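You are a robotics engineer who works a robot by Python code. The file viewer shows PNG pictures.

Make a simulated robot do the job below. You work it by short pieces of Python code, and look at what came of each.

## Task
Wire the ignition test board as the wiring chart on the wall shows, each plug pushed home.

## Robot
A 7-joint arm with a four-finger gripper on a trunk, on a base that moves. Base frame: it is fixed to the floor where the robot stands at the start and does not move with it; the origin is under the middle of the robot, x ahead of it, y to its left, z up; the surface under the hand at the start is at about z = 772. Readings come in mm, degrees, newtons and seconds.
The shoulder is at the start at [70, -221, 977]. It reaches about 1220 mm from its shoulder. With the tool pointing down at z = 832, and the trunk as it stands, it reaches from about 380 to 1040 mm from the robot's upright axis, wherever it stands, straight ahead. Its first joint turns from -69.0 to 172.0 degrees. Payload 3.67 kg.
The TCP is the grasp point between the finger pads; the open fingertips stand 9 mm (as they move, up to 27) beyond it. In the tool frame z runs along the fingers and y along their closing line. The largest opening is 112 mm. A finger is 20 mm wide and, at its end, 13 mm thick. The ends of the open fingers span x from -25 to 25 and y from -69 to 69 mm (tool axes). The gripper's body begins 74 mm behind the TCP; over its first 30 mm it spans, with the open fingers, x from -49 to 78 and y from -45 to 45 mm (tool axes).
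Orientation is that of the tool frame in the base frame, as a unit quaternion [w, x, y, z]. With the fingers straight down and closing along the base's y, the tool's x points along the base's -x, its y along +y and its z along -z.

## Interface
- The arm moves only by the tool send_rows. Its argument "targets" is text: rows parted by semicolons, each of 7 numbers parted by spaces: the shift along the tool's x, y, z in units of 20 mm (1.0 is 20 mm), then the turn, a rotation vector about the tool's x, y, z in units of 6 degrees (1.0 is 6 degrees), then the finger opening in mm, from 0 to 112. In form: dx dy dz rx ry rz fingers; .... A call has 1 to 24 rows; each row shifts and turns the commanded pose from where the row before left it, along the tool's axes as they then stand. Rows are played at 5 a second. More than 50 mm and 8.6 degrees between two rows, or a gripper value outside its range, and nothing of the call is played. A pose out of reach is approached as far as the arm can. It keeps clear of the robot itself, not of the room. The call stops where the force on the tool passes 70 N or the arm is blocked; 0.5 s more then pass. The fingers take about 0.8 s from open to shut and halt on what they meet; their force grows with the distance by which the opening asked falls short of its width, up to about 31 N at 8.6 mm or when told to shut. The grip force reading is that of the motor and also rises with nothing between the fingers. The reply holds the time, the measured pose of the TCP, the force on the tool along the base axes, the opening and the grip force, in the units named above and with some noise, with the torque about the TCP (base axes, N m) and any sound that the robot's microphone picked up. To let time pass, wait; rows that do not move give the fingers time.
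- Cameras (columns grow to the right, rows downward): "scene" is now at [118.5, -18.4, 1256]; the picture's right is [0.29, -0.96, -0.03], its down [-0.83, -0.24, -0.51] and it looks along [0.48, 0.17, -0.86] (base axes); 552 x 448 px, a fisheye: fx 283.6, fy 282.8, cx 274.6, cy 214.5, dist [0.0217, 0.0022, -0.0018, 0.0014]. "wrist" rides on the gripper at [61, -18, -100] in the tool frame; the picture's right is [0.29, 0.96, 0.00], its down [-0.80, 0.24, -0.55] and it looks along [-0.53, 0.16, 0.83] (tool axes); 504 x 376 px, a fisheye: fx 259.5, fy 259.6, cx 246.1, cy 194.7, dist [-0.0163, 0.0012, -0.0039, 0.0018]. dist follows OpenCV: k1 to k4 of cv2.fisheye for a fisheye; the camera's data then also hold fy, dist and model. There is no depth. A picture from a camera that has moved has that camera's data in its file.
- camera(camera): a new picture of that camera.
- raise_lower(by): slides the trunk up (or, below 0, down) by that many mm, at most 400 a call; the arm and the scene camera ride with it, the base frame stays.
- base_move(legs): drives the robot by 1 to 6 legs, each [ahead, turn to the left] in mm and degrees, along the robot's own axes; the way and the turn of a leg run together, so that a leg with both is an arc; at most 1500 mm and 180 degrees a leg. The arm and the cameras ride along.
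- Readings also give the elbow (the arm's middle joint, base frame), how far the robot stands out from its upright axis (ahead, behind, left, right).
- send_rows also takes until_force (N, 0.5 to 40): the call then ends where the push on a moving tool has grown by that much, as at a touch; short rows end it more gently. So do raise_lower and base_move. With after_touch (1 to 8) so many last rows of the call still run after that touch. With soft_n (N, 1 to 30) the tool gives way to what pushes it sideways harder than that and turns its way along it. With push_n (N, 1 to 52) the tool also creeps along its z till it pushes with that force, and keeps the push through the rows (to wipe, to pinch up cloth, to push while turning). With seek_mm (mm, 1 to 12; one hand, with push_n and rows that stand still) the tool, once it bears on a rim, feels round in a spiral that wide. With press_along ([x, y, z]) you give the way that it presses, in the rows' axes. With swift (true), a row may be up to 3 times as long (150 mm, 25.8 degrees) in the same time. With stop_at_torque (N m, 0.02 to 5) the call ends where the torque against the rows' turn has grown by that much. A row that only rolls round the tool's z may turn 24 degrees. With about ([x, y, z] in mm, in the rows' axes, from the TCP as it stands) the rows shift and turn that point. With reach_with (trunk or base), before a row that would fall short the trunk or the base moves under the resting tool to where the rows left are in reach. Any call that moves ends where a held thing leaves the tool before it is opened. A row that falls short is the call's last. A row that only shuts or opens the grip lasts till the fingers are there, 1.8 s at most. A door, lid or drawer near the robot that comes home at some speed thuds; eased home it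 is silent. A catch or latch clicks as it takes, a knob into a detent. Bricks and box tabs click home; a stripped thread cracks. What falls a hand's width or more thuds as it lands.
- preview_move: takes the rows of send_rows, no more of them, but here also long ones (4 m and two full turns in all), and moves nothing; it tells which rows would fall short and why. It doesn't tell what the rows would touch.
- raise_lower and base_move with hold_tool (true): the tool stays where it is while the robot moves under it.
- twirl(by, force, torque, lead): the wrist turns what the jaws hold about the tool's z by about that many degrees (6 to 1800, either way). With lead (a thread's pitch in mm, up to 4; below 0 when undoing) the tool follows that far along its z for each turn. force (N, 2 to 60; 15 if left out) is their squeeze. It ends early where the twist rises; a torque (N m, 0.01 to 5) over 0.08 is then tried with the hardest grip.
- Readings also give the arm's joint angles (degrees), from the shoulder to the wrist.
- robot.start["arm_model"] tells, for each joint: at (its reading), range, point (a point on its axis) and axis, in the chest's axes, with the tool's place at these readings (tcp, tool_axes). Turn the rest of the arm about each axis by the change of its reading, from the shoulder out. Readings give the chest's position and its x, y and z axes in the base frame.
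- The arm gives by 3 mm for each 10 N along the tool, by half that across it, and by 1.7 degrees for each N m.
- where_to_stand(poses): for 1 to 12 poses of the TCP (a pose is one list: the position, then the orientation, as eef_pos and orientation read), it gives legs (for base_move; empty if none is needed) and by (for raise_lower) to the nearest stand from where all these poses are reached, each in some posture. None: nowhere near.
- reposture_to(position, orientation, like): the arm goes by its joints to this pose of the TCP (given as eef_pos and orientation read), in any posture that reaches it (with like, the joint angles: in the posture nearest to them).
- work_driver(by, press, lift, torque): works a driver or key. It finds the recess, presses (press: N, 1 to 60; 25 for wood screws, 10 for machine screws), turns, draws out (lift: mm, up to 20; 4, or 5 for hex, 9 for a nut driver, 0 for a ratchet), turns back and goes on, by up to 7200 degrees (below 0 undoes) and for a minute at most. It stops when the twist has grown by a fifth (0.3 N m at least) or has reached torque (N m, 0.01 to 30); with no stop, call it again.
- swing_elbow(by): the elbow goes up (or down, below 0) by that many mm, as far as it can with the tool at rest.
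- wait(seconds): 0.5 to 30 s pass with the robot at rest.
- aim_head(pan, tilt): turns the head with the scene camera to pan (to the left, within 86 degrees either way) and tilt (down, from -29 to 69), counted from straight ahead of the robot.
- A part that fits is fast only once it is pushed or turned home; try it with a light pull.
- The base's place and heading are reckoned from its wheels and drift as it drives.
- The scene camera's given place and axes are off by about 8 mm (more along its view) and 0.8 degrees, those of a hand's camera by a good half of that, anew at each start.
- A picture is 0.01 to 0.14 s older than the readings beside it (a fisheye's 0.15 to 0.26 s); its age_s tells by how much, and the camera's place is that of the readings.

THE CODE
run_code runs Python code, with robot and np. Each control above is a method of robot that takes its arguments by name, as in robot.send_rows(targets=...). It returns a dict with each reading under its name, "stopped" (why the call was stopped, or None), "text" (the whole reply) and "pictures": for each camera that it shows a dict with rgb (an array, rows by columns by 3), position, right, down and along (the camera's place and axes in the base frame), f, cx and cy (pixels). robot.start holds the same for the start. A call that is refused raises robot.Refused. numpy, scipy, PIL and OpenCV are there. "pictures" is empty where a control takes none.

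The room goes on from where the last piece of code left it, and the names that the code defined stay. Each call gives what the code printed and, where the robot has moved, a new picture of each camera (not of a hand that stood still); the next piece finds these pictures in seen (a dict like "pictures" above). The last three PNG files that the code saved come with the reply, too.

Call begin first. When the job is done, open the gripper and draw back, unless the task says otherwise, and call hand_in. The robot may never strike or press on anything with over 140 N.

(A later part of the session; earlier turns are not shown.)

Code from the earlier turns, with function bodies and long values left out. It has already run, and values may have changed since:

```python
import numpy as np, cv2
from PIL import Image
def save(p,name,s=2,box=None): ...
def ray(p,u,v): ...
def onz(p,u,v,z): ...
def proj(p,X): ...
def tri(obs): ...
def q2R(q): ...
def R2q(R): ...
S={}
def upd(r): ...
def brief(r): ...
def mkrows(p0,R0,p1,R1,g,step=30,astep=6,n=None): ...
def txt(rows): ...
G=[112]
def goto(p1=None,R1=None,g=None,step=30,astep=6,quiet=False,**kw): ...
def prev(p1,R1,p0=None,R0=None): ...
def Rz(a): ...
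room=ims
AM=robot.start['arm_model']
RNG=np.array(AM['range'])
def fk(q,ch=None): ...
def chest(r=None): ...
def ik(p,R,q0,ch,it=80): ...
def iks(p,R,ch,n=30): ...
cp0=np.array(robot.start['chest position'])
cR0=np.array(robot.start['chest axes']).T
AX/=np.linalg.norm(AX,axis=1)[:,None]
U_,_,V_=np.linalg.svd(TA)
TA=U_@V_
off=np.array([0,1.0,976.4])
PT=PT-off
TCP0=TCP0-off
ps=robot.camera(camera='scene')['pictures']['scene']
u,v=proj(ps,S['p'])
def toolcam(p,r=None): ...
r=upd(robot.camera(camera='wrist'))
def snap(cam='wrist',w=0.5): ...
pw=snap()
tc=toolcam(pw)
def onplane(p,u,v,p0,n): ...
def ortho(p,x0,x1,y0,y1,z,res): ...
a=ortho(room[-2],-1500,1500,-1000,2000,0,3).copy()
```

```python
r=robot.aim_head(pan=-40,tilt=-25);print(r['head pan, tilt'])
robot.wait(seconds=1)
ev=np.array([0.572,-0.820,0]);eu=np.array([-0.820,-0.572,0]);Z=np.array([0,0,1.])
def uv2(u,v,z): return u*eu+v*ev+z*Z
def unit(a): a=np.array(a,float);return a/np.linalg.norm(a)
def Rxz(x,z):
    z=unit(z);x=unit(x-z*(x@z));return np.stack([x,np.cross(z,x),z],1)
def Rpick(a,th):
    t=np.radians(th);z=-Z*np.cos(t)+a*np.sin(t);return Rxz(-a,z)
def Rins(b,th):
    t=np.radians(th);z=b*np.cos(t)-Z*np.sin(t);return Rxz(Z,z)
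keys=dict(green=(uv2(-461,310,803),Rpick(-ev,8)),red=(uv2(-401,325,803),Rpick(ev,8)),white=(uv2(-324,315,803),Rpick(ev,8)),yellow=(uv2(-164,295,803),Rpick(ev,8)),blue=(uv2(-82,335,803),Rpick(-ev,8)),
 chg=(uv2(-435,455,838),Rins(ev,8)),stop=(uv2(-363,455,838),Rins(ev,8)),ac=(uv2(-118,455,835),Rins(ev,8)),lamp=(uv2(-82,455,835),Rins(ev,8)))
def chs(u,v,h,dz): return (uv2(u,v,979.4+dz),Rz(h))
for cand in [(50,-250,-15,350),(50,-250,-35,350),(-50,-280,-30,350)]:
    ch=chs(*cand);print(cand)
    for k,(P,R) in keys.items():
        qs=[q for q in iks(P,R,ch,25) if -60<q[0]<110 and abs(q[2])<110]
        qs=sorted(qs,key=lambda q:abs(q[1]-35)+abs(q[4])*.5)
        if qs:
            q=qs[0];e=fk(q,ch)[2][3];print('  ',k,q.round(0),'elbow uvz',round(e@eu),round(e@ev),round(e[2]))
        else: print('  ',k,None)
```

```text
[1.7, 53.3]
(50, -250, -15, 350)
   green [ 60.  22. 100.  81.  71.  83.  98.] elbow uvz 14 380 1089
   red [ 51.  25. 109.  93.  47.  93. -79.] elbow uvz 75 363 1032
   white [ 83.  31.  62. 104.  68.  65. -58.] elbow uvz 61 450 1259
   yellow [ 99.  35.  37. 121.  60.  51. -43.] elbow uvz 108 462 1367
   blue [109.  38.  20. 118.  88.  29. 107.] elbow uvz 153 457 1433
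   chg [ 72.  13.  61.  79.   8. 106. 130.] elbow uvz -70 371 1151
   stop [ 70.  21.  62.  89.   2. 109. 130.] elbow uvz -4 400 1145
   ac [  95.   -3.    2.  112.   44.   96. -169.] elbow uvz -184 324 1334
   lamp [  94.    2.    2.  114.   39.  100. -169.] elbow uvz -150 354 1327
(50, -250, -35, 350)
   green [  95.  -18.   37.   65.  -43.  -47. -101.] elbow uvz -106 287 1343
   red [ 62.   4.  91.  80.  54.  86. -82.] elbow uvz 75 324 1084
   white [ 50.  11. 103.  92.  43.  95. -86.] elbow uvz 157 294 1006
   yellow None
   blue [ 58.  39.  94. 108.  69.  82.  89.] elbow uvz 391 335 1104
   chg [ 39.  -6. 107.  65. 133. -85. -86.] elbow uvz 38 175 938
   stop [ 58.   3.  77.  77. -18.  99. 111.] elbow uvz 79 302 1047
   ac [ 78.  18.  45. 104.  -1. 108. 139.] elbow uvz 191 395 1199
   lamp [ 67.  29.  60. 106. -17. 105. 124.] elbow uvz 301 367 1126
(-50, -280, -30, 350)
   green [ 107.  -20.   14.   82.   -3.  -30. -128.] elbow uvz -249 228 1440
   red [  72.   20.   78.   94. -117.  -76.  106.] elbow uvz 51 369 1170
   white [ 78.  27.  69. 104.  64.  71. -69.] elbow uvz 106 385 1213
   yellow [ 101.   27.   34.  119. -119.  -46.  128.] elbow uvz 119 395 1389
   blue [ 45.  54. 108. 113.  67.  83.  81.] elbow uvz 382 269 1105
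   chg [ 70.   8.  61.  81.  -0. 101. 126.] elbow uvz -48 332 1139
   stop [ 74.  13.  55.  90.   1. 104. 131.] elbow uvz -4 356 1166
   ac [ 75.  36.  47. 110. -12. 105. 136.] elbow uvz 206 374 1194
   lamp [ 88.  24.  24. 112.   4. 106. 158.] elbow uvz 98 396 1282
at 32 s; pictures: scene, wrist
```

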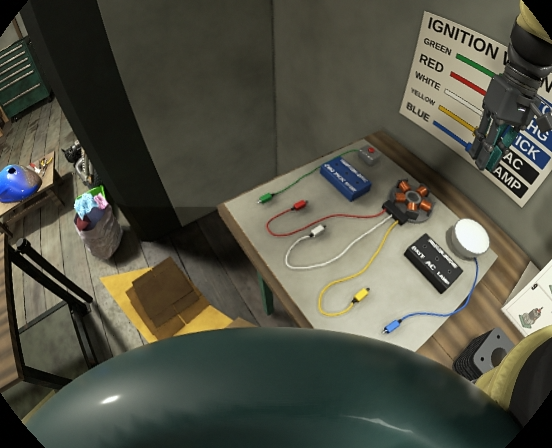

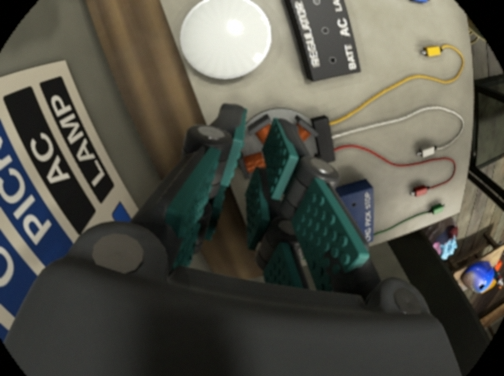

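```python
r=robot.aim_head(pan=10,tilt=-25);print(r['stopped'],r['head pan, tilt'])
def ikswivel(P,R,ch,n=18):
    # analytic-free: sample seeds with q3 fixed
    out=[]
    for q3 in np.linspace(-10,130,8):
        for s in ([60,25,q3,90,0,90,100],[60,25,q3,90,50,80,-70],[60,25,q3,90,-120,-80,-70]):
            q=ik(P,R,s,ch,30)
            if q is not None: out.append(q)
    return out
def marg(q): return np.minimum(q-RNG[:,0],RNG[:,1]-q)
def Bd(psi): return Rz(psi)@ev
import time;t0=time.time()
for cand in [(-100,-300,-30,200),(-100,-300,-45,200),(-100,-300,-45,380)]:
    ch=chs(*cand);print(cand)
    for k,(P,R) in keys.items():
        qs=ikswivel(P,R,ch)
        qs=[q for q in qs if fk(q,ch)[2][3][2]>1000 and q[5]>0]
        qs=sorted(qs,key=lambda q:-np.min(marg(q)))
        if qs:
            q=qs[0];e=fk(q,ch)[2][3];print('  ',k,q.round(0),'elbow uvz',round(e@eu),round(e@ev),round(e[2]))
        else: print('  ',k,None)
print(time.time()-t0)
```

```text
None [1.9, 50.0]
(-100, -300, -30, 200)
   green [ 94.  19.  67.  94. 101.  67.  95.] elbow uvz -15 371 1200
   red [103.  20.  55. 106.  86.  60. -70.] elbow uvz 3 365 1275
   white [ 88.  35.  74. 115.  73.  77. -72.] elbow uvz 130 375 1153
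   yellow [ 57.  55. 106. 129.  61.  94. -84.] elbow uvz 317 285 1009
   blue [ 53.  63. 114. 121.  79.  91.  80.] elbow uvz 384 247 1033
   chg [ 92.  11.  51.  99.  17. 103. 133.] elbow uvz -81 356 1172
   stop [ 94.  17.  47. 107.  14. 105. 136.] elbow uvz -28 369 1188
   ac [ 60.  57.  82. 125. -23.  96. 108.] elbow uvz 336 277 1020
   lamp [ 60.  62.  82. 127. -24.  94. 109.] elbow uvz 368 260 1033
(-100, -300, -45, 200)
   green [78.  4. 87. 84. 87. 85. 90.] elbow uvz 17 310 1073
   red [ 83.  10.  80.  97.  74.  81. -81.] elbow uvz 71 324 1114
   white [ 93.  16.  69. 106.  79.  71. -77.] elbow uvz 125 329 1190
   yellow [ 80.  37.  82. 122.  67.  83. -83.] elbow uvz 311 280 1096
   blue [ 96.  42.  64. 114.  94.  69.  79.] elbow uvz 351 267 1206
   chg [ 88.  -3.  56.  91.  13.  98. 126.] elbow uvz -43 306 1140
   stop [ 71.  12.  76.  99. -11.  99. 106.] elbow uvz 96 297 1001
   ac [ 72.  39.  71. 118. -18.  94. 109.] elbow uvz 332 255 1036
   lamp [ 72.  43.  70. 120. -20.  92. 110.] elbow uvz 365 240 1045
(-100, -300, -45, 380)
   green [62.  2. 90. 73. 71. 82. 82.] elbow uvz 4 255 1111
   red [ 62.   9.  86.  86.  55.  81. -88.] elbow uvz 70 267 1116
   white [ 68.  17.  78.  96.  58.  76. -83.] elbow uvz 137 289 1161
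   yellow [ 69.  34.  74. 111.  54.  72. -83.] elbow uvz 287 266 1189
   blue [ 72.  40.  74. 103.  77.  69.  76.] elbow uvz 341 252 1221
   chg [ 50.   2.  84.  73. -30.  87. 106.] elbow uvz 19 198 1025
   stop [ 50.  10.  85.  82. -31.  87. 106.] elbow uvz 93 204 1021
   ac [ 36.  35. 100. 101. -43.  77. 102.] elbow uvz 328 115 1002
   lamp [ 34.  39. 101. 103. -43.  75. 103.] elbow uvz 357 102 1010
7.5200419425964355
at 33 s; pictures: scene, wrist
```

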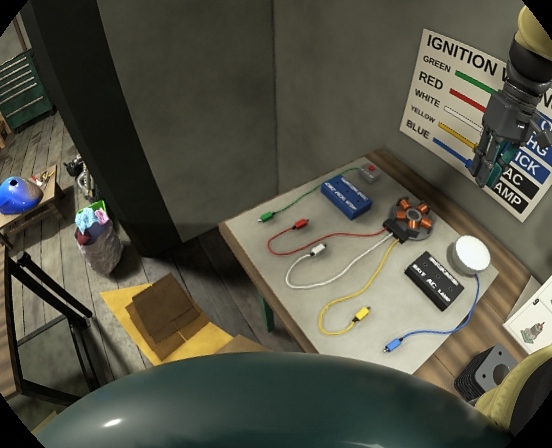

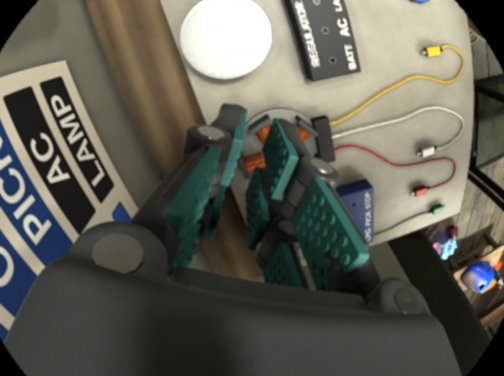

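```python
print(r['text'])
r=robot.wait(seconds=1);print(r['head pan, tilt'])
r=robot.aim_head(pan=30,tilt=45);print(r['text'])
```

```text
time: 32.7
eef_pos: [487.3, -407.2, 990.2]
orientation: [-0.019, 0.007, 1.0, 0.009]
ft_force: [-0.3, 0.5, 0.4]
torque: [-0.03, 0.0, 0.01]
grip_width: 13.8
finger_force: 0.1
joint angles: [170.4, -15.2, -30.9, 127.1, 19.8, -55.5, -40.7]
elbow: [180.6, -101.8, 1471.4]
trunk travel left (down, up): [-425.0, 415.0]
robot x, y, heading: [0.7, -4.3, 0.1]
stands out: [564.0, 280.0, 300.0, 479.0]
chest position: [-0.0, -29.9, 979.4]
chest axes: [[1.0, 0.0002, 0.0001], [-0.0002, 0.9995, 0.0315], [-0.0001, -0.0315, 0.9995]]
head pan, tilt: [1.9, 50.0]
cut short: leg 1
[1.9, 50.0]
time: 35.1
eef_pos: [487.4, -407.1, 990.2]
orientation: [-0.019, 0.007, 1.0, 0.009]
ft_force: [-0.1, -0.2, -0.3]
torque: [0.02, -0.01, -0.03]
grip_width: 13.8
finger_force: 0.1
joint angles: [170.4, -15.2, -30.9, 127.1, 19.8, -55.5, -40.7]
elbow: [180.6, -101.8, 1471.4]
trunk travel left (down, up): [-425.0, 415.0]
robot x, y, heading: [0.7, -4.3, 0.1]
stands out: [564.0, 280.0, 300.0, 479.0]
chest position: [-0.0, -29.9, 979.4]
chest axes: [[1.0, 0.0002, 0.0001], [-0.0002, 0.9995, 0.0315], [-0.0001, -0.0315, 0.9995]]
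head pan, tilt: [29.9, 45.1]
at 35 s; pictures: scene, wrist
```

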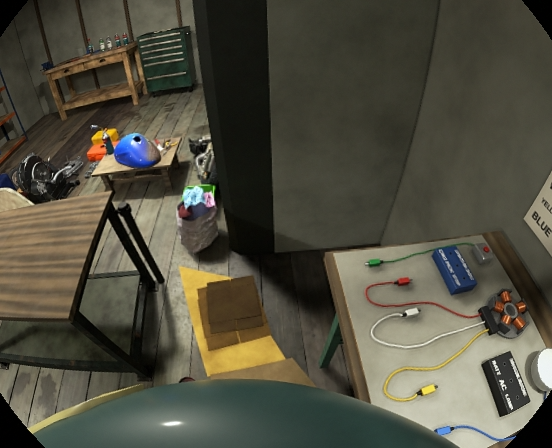

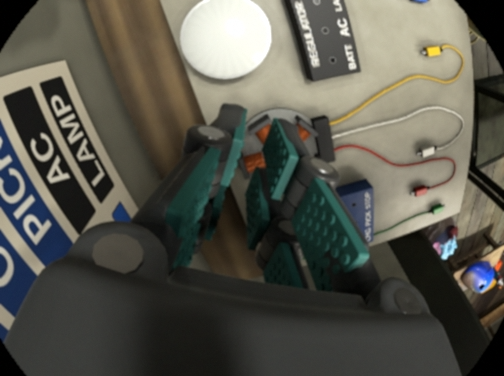

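```python
r=robot.aim_head(pan=30,tilt=-28);print(r['head pan, tilt'])
p1=snap('scene')
r=robot.aim_head(pan=86,tilt=15);print(r['head pan, tilt'])
p2=snap('scene')
Image.fromarray(np.hstack([p1['rgb'],p2['rgb']])).resize((1656,672),Image.BICUBIC).save('a.png')
```

```text
[29.9, -28.0]
[86.0, 14.9]
at 40 s; pictures: scene, wrist, a.png
```

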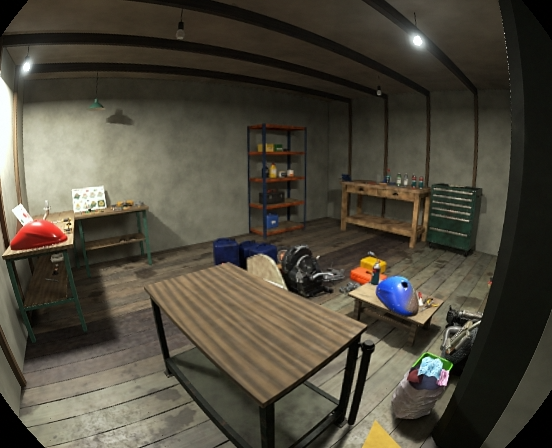

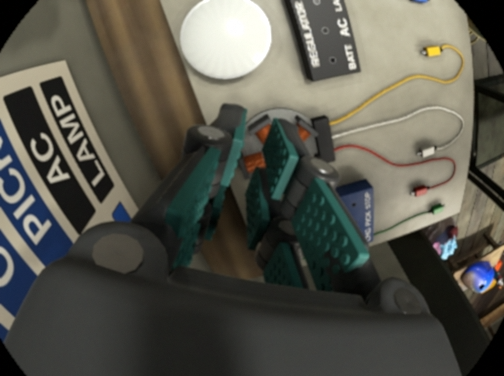

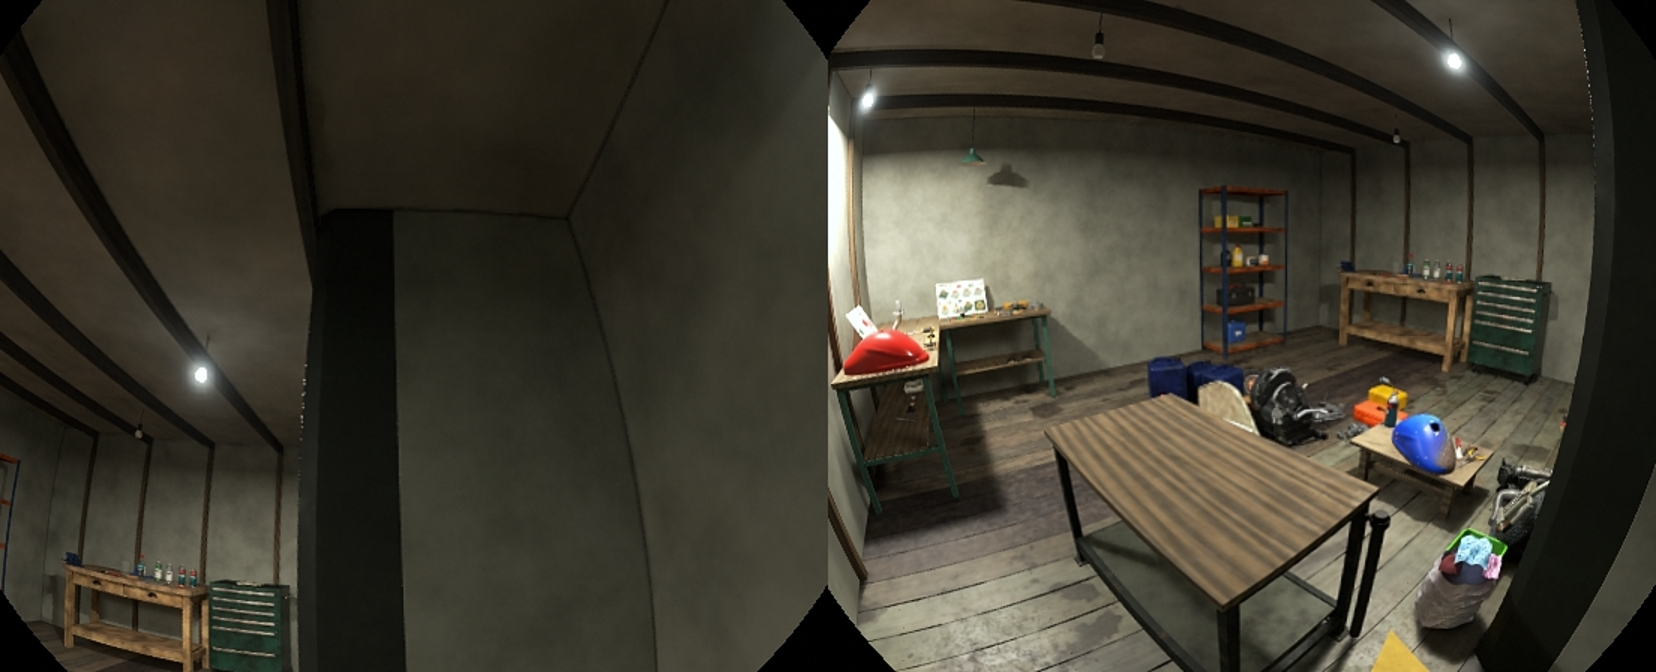

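```python
robot.aim_head(pan=60,tilt=45)
r=upd(robot.raise_lower(by=350));brief(r);print(r['chest position'],r['chest axes'])
pw=snap();save(pw,'a.png',2.5)
```

```text
t 45.8 pos [485.0, -409.2, 1338.0] q [-0.018, 0.007, 1.0, 0.008] F [0.0, -0.5, 0.5] T [0.02, 0.02, 0.01] w 13.8 ff 0.0 stop None
   J [170.9, -16.0, -30.2, 127.5, 20.2, -55.8, -40.1] elbow [178.8, -96.3, 1818.8]
[0.5, -41.5, 1327.1] [[1.0, 0.0002, 0.0002], [-0.0002, 0.9995, 0.0315], [-0.0002, -0.0315, 0.9995]]
at 46 s; pictures: scene, wrist, a.png
```

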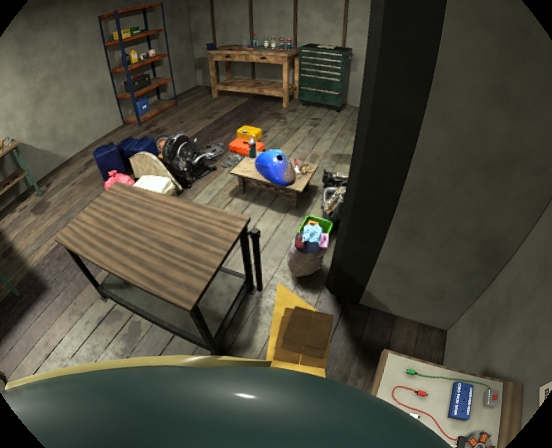

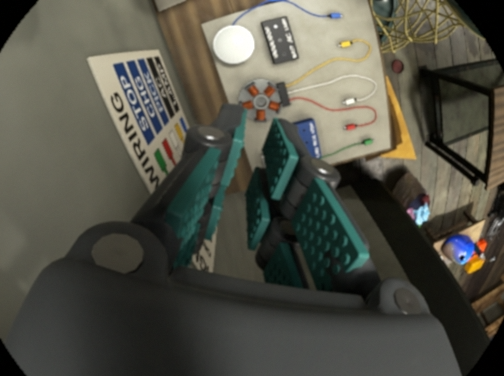

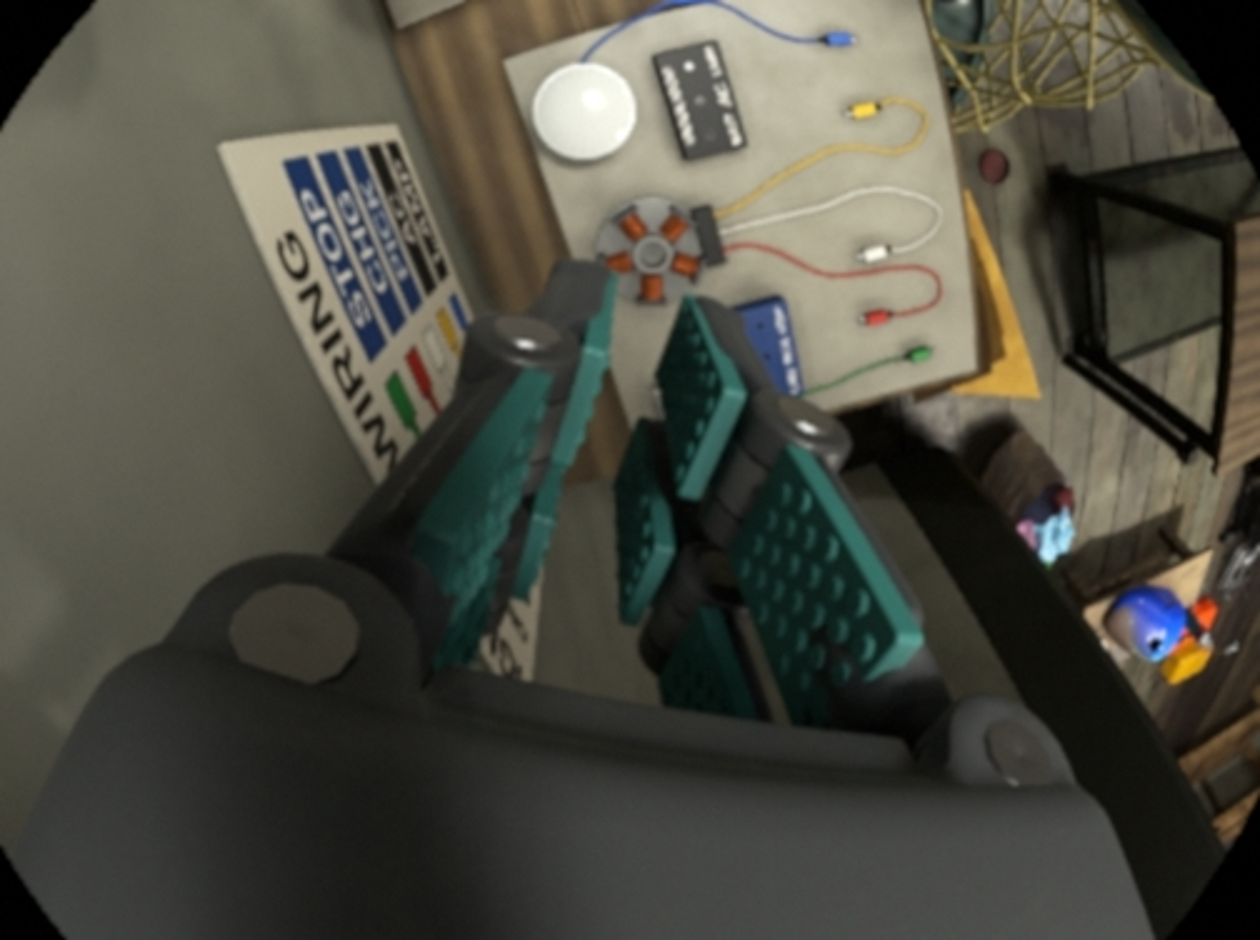

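```python
print(prev(S['p'],Rz(70)@S['R']))
goto(None,Rz(70)@S['R'],g=60)
pw=snap();save(pw,'a.png',2.5)
a=ortho(pw,-900,900,-600,1200,0,2).copy()
for k in range(0,900,100): cv2.line(a,(k,0),(k,899),(255,0,0),1);cv2.line(a,(0,k+50),(899,k+50),(255,0,0),1)
cv2.circle(a,(600,450),150,(255,255,0),1)
Image.fromarray(a).save('b.png')
```

```text
would fall short: row 6, 7, 8 (row 6: the arm would meet the robot's body; short by 0.0 mm and 9.0 degrees; another posture of the arm reaches the last pose; with reach_with the robot looks for a place from which the rows are in reach)
t 49.0 pos [487.0, -406.3, 1339.1] q [-0.022, -0.367, 0.93, 0.002] F [-0.3, 0.9, 0.9] T [0.04, -0.02, 0.01] w 59.7 ff 0.0 stop None
   J [171.4, -15.9, -28.8, 127.6, 18.0, -54.6, -81.7] elbow [177.6, -97.1, 1823.9]
at 50 s; pictures: scene, wrist, a.png, b.png
```

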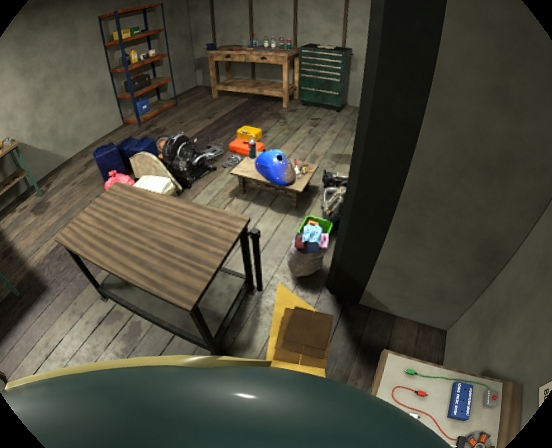

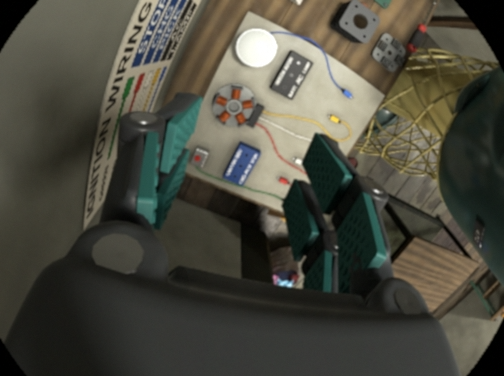

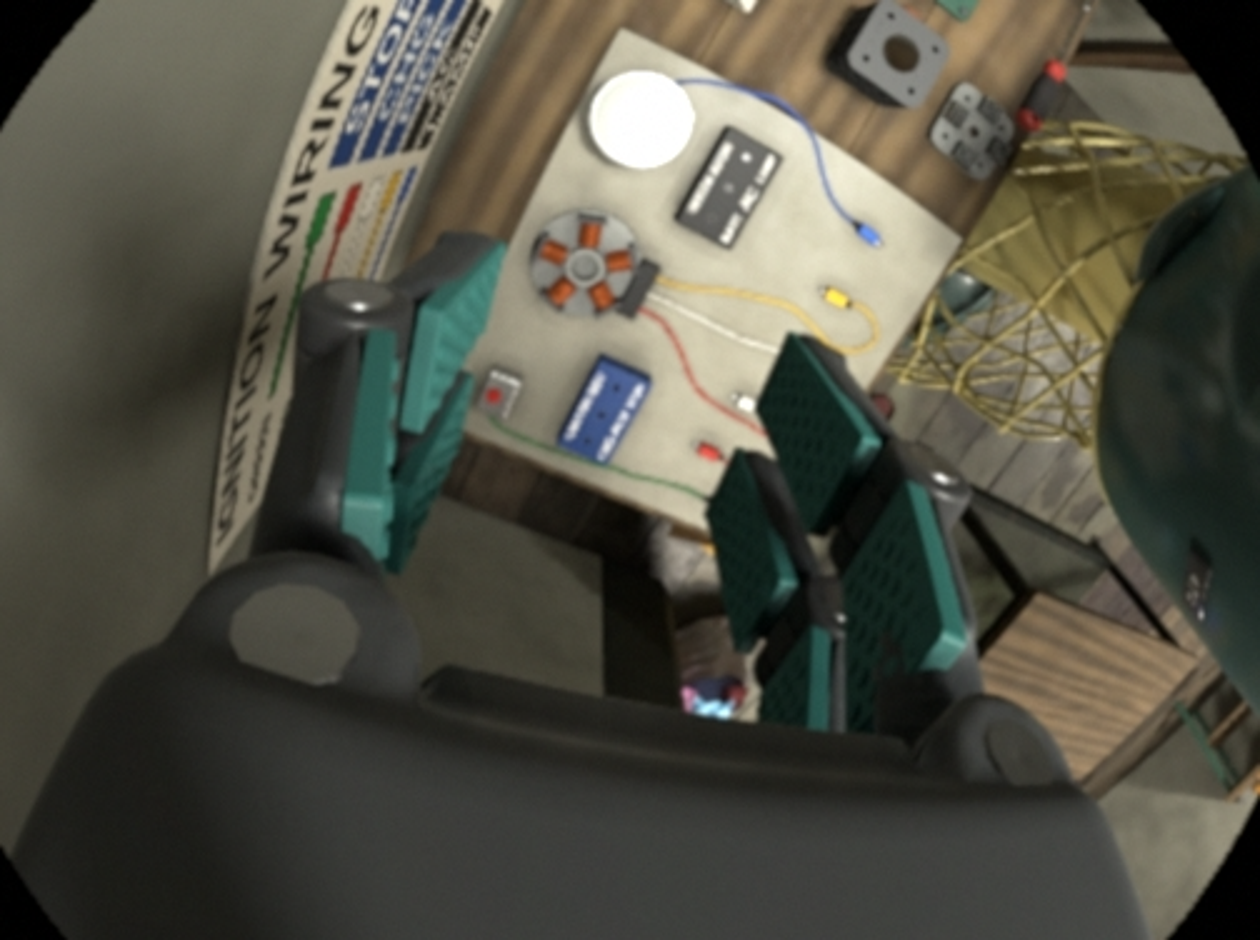

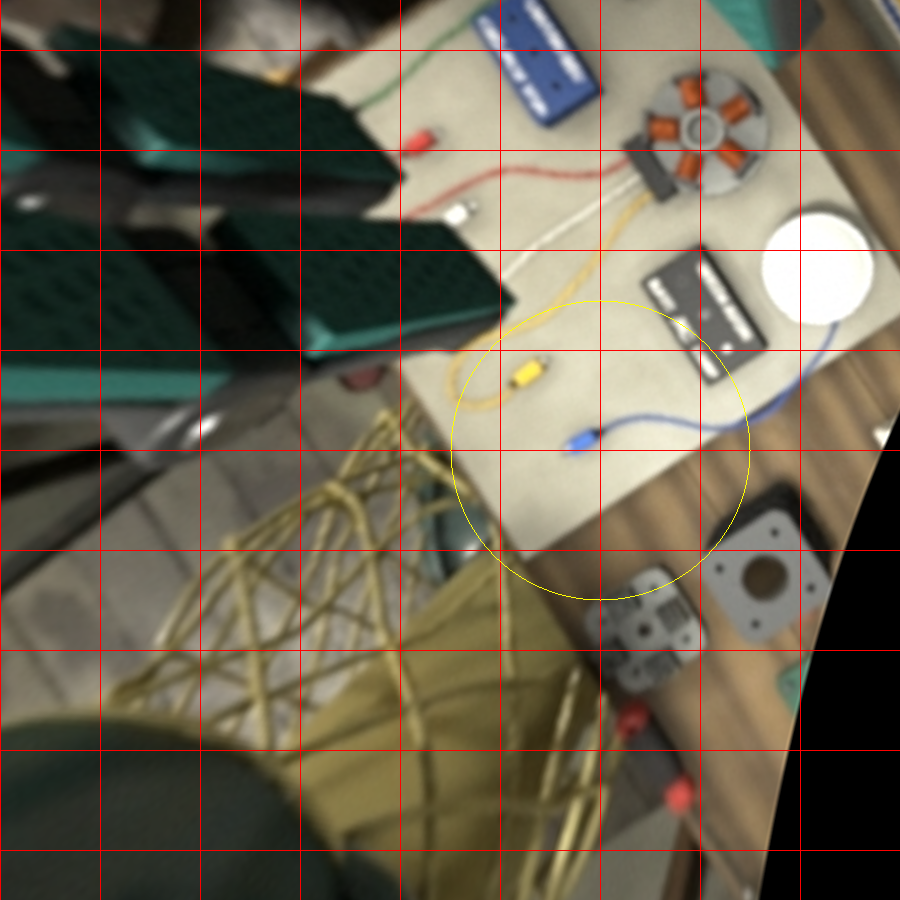

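```python
def UV(X): return np.round([X@eu,X@ev,X[2]],1)
for n,(u,v) in dict(k1=(1030,120),k2=(1055,72),edge=(962,240),edge2=(1085,10),part=(972,130),cyl=(900,52)).items():
    print(n,[UV(onz(pw,u/2.5,v/2.5,z)) for z in (770,600,0)])
save(pw,'a.png',6,(330,0,504,200))
```

```text
k1 [array([164.2, 219.8, 770. ]), array([234. , 113.3, 600. ]), array([ 480.3, -262.8,    0. ])]
k2 [array([243.3, 218.3, 770. ]), array([333.1, 111.4, 600. ]), array([ 650., -266.,    0.])]
edge [array([-17.2, 223.7, 770. ]), array([  6.7, 118.2, 600. ]), array([  91. , -254.4,    0. ])]
edge2 [array([354.4, 216.8, 770. ]), array([472.3, 109.5, 600. ]), array([ 888.4, -269.2,   -0. ])]
part [array([101.4, 281.9, 770. ]), array([155.3, 191. , 600. ]), array([ 345.6, -129.6,    0. ])]
cyl [array([125.9, 400.6, 770. ]), array([186. , 339.8, 600. ]), array([398.1, 125.2,   0. ])]
at 50 s; pictures: a.png
```

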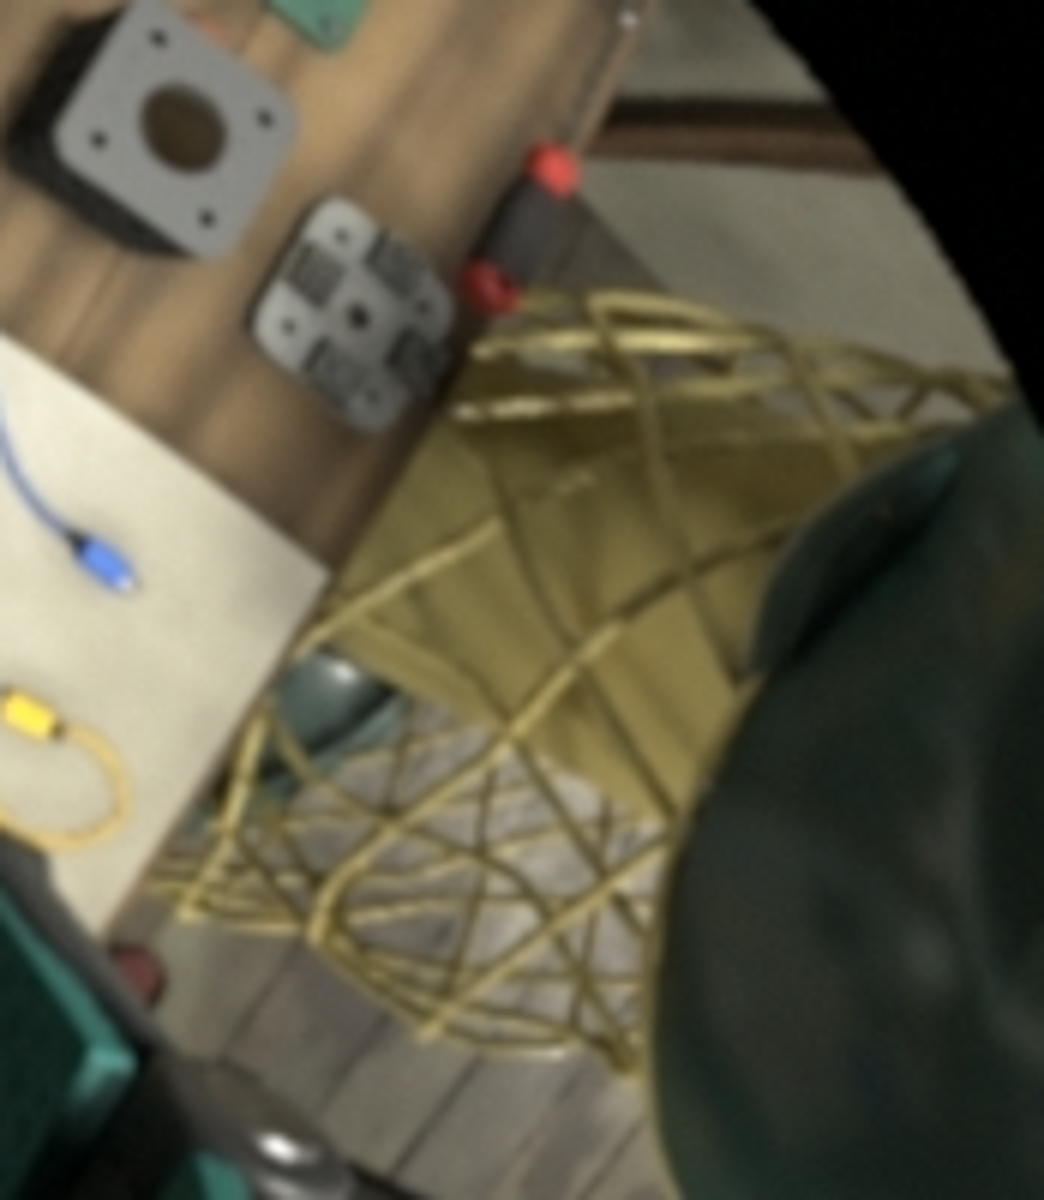

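```python
r=upd(robot.base_move(legs=[[-60,0]],until_force=20));print(r['text'])
pw=snap();save(pw,'a.png',2.5)
```

```text
time: 52.0
eef_pos: [431.6, -412.1, 1338.9]
orientation: [-0.018, -0.368, 0.929, 0.004]
ft_force: [0.4, -0.2, 0.5]
torque: [0.03, -0.02, 0.03]
grip_width: 59.7
finger_force: 0.0
joint angles: [169.9, -11.6, -31.7, 126.3, 16.6, -53.6, -83.8]
elbow: [131.4, -134.1, 1825.0]
trunk travel left (down, up): [-775.0, 65.0]
robot x, y, heading: [-58.8, 2.4, 0.3]
stands out: [567.0, 280.0, 300.0, 492.0]
chest position: [-57.1, -12.6, 1326.9]
chest axes: [[1.0, 0.0018, -0.0005], [-0.0018, 1.0, 0.0098], [0.0005, -0.0098, 1.0]]
head pan, tilt: [59.9, 44.9]
at 53 s; pictures: scene, wrist, a.png
```

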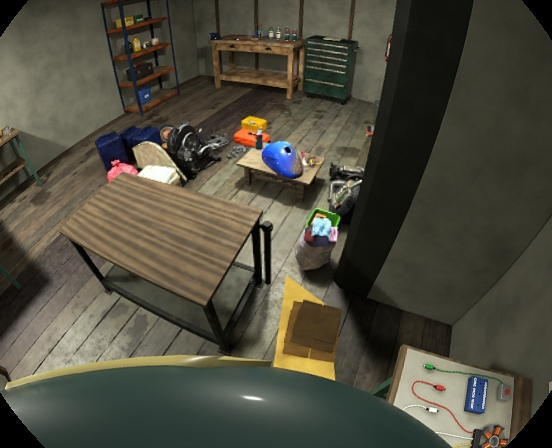

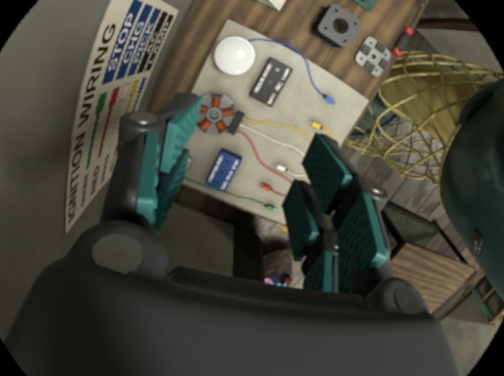

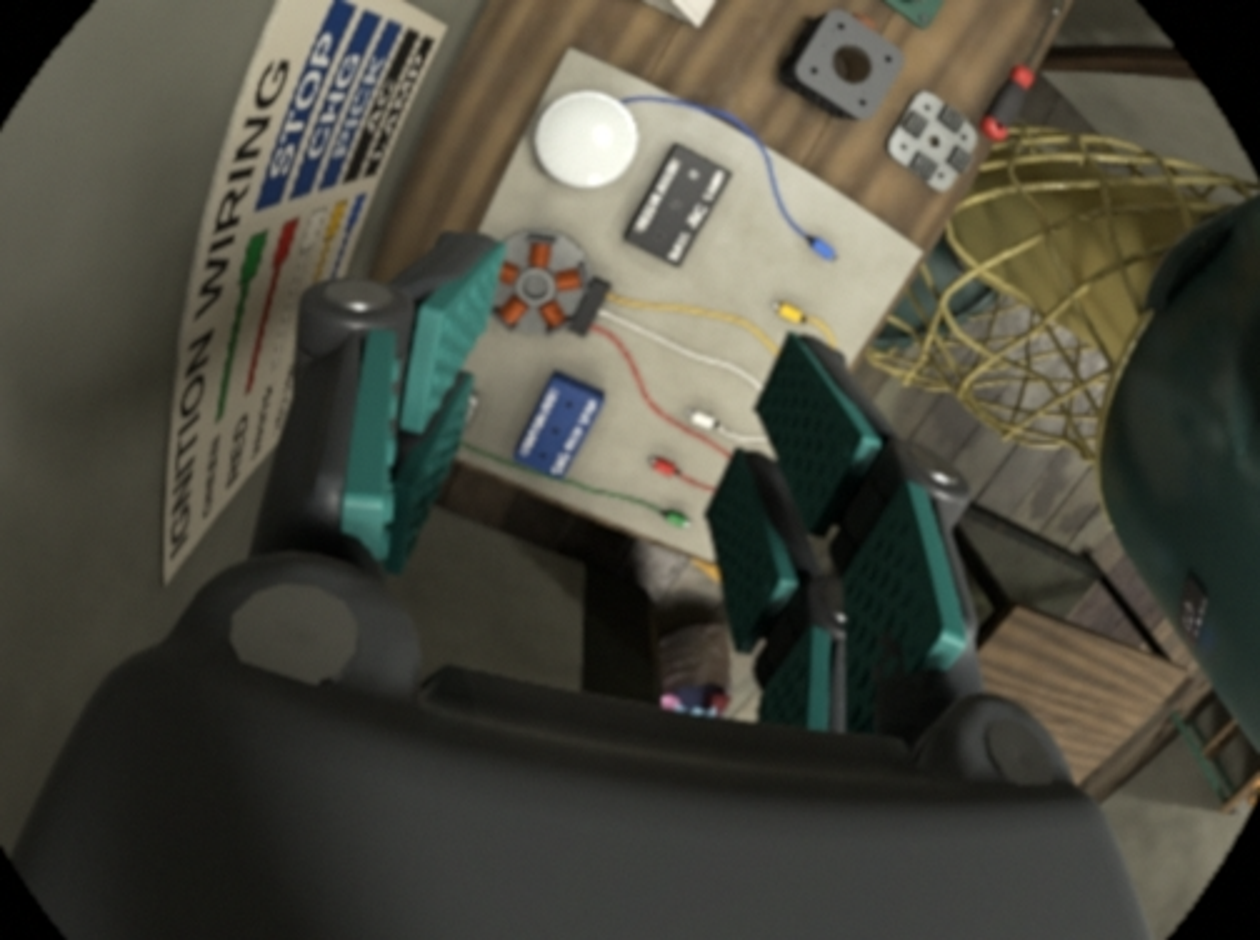

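```python
r=upd(robot.base_move(legs=[[-90,0]],until_force=20));print(r['text'])
pw=snap();save(pw,'a.png',2.5)
```

```text
time: 54.9
eef_pos: [342.5, -404.7, 1340.5]
orientation: [-0.019, -0.367, 0.93, 0.0]
ft_force: [-0.3, -0.5, -0.2]
torque: [0.03, -0.05, -0.04]
grip_width: 59.7
finger_force: 0.0
joint angles: [169.7, -11.1, -32.1, 126.1, 16.3, -53.4, -84.1]
elbow: [49.3, -142.5, 1827.3]
trunk travel left (down, up): [-775.0, 65.0]
robot x, y, heading: [-144.3, -3.2, 0.0]
stands out: [565.0, 280.0, 300.0, 484.0]
chest position: [-145.8, -1.4, 1327.0]
chest axes: [[1.0, 0.001, 0.0002], [-0.001, 1.0, 0.0001], [-0.0002, -0.0001, 1.0]]
head pan, tilt: [59.9, 44.9]
at 55 s; pictures: scene, wrist, a.png
```

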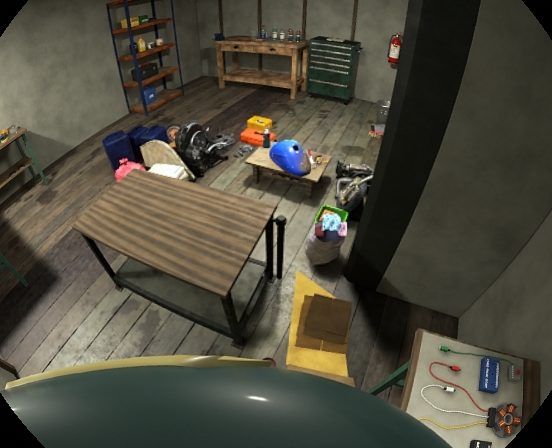

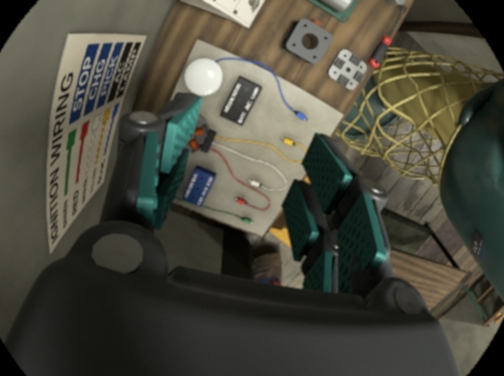

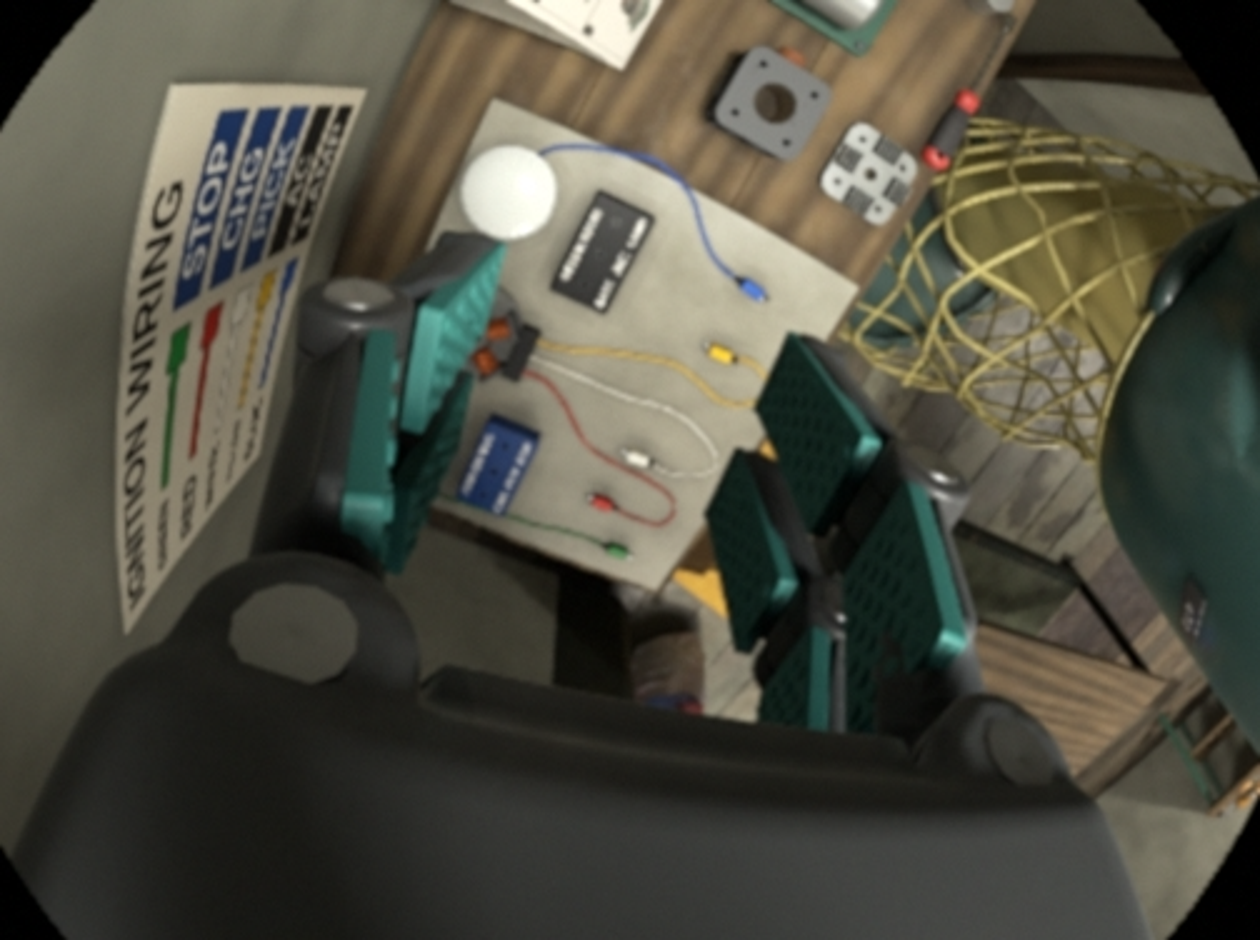

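```python
def grid(a,x1,y1,res,step=200):
    a=a.copy()
    for x in range(-2000,2001,step):
        k=int((x1-x)/res);cv2.line(a,(0,k),(a.shape[1],k),(255,0,0),1);cv2.putText(a,str(x),(2,k-2),0,0.45,(255,255,0),1)
    for y in range(-2000,2001,step):
        k=int((y1-y)/res);cv2.line(a,(k,0),(k,a.shape[0]),(255,0,0),1);cv2.putText(a,str(y),(k+2,12),0,0.45,(255,255,0),1)
    return a
goto(None,Rz(-40)@S['R'],g=0)
pw=snap()
Image.fromarray(grid(ortho(pw,-700,1100,-400,1400,0,2),1100,1400,2)).save('a.png')
Image.fromarray(grid(ortho(room[3],-700,1100,-400,1400,0,2),1100,1400,2)).save('b.png')
```

```text
t 58.0 pos [340.5, -410.6, 1339.4] q [-0.017, -0.027, 0.999, 0.008] F [-0.1, 1.3, -1.1] T [0.03, 0.01, 0.04] w 0.2 ff 23.0 stop None
   J [166.7, -14.5, -36.8, 126.1, 23.2, -56.1, -51.8] elbow [71.9, -111.8, 1814.8]
at 59 s; pictures: scene, wrist, a.png, b.png
```

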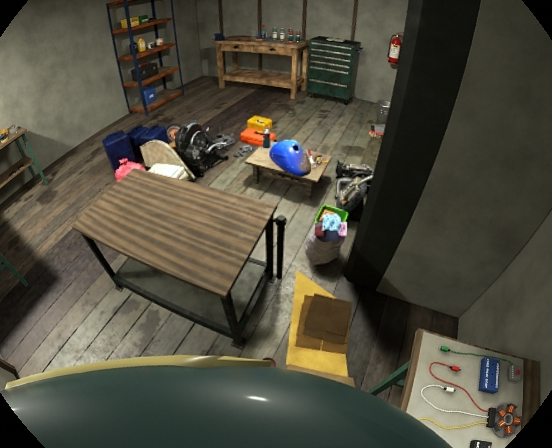

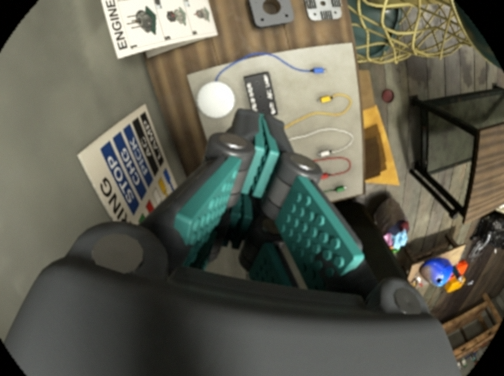

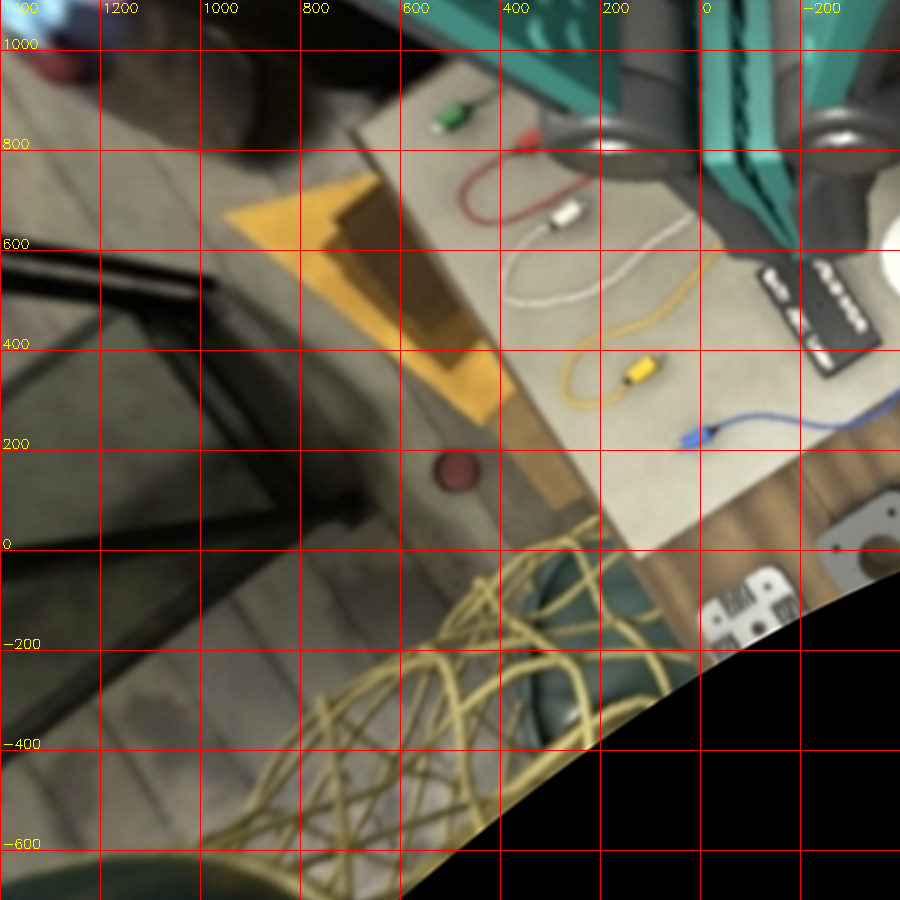

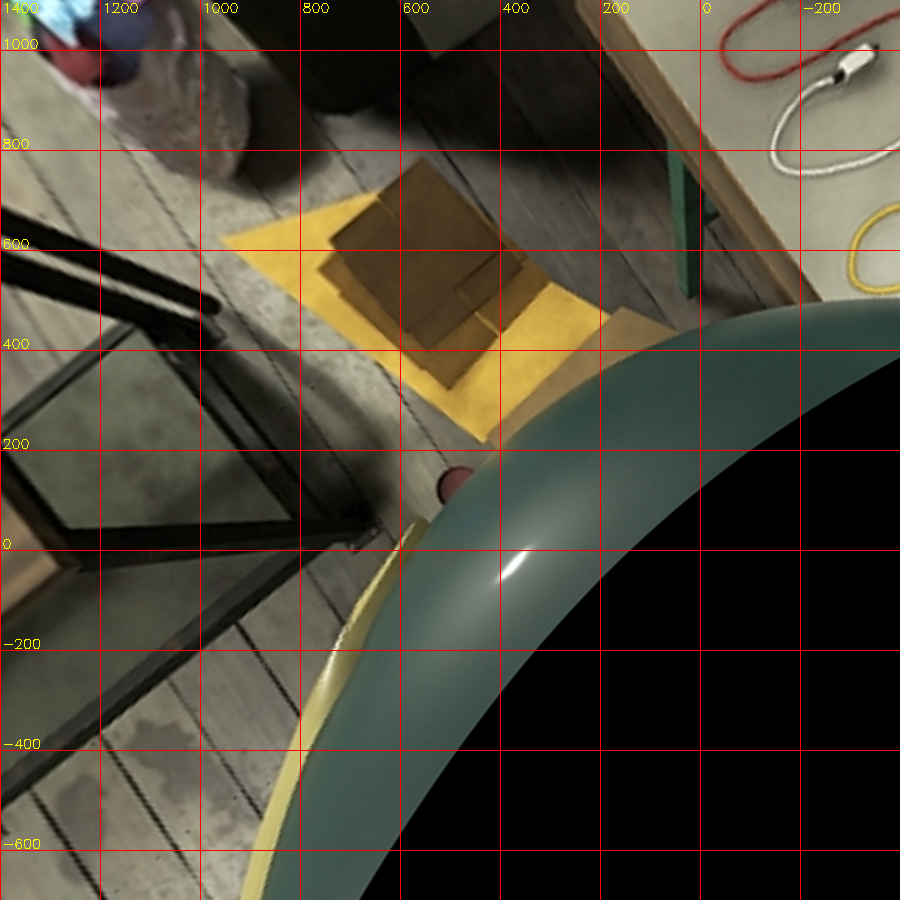

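```python
goto(None,None,g=40,quiet=True)
r=upd(robot.base_move(legs=[[0,103]]));print(r['robot x, y, heading'],r['stopped'],r['chest axes'])
if not r['stopped']:
    r=upd(robot.base_move(legs=[[255,0]]));print(r['robot x, y, heading'],r['stopped'],r['chest axes'])
if not r['stopped']:
    r=upd(robot.base_move(legs=[[0,-28-r['robot x, y, heading'][2]]]));print(r['text'])
r=robot.aim_head(pan=10,tilt=40);print(r['head pan, tilt'])
```

```text
[-144.6, -1.4, 103.2] None [[-0.2283, 0.9736, -0.0002], [-0.9736, -0.2283, 0.0003], [0.0003, 0.0003, 1.0]]
[-201.5, 242.9, 103.5] None [[-0.2287, 0.9735, -0.0028], [-0.9735, -0.2287, 0.0003], [-0.0003, 0.0028, 1.0]]
time: 71.9
eef_pos: [59.3, -338.3, 1339.1]
orientation: [-0.017, 0.198, 0.98, 0.011]
ft_force: [-0.4, 0.1, -0.7]
torque: [0.01, -0.01, -0.02]
grip_width: 39.9
finger_force: 0.0
joint angles: [166.6, -14.4, -36.5, 125.9, 23.0, -56.1, -51.6]
elbow: [-53.4, 42.9, 1816.3]
trunk travel left (down, up): [-774.0, 66.0]
robot x, y, heading: [-201.0, 239.2, -25.8]
stands out: [563.0, 280.0, 300.0, 481.0]
chest position: [-201.7, 241.8, 1325.6]
chest axes: [[0.9002, -0.4355, -0.0001], [0.4355, 0.9002, 0.0004], [-0.0001, -0.0004, 1.0]]
head pan, tilt: [59.9, 44.9]
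[10.0, 39.9]
at 73 s; pictures: scene, wrist
```

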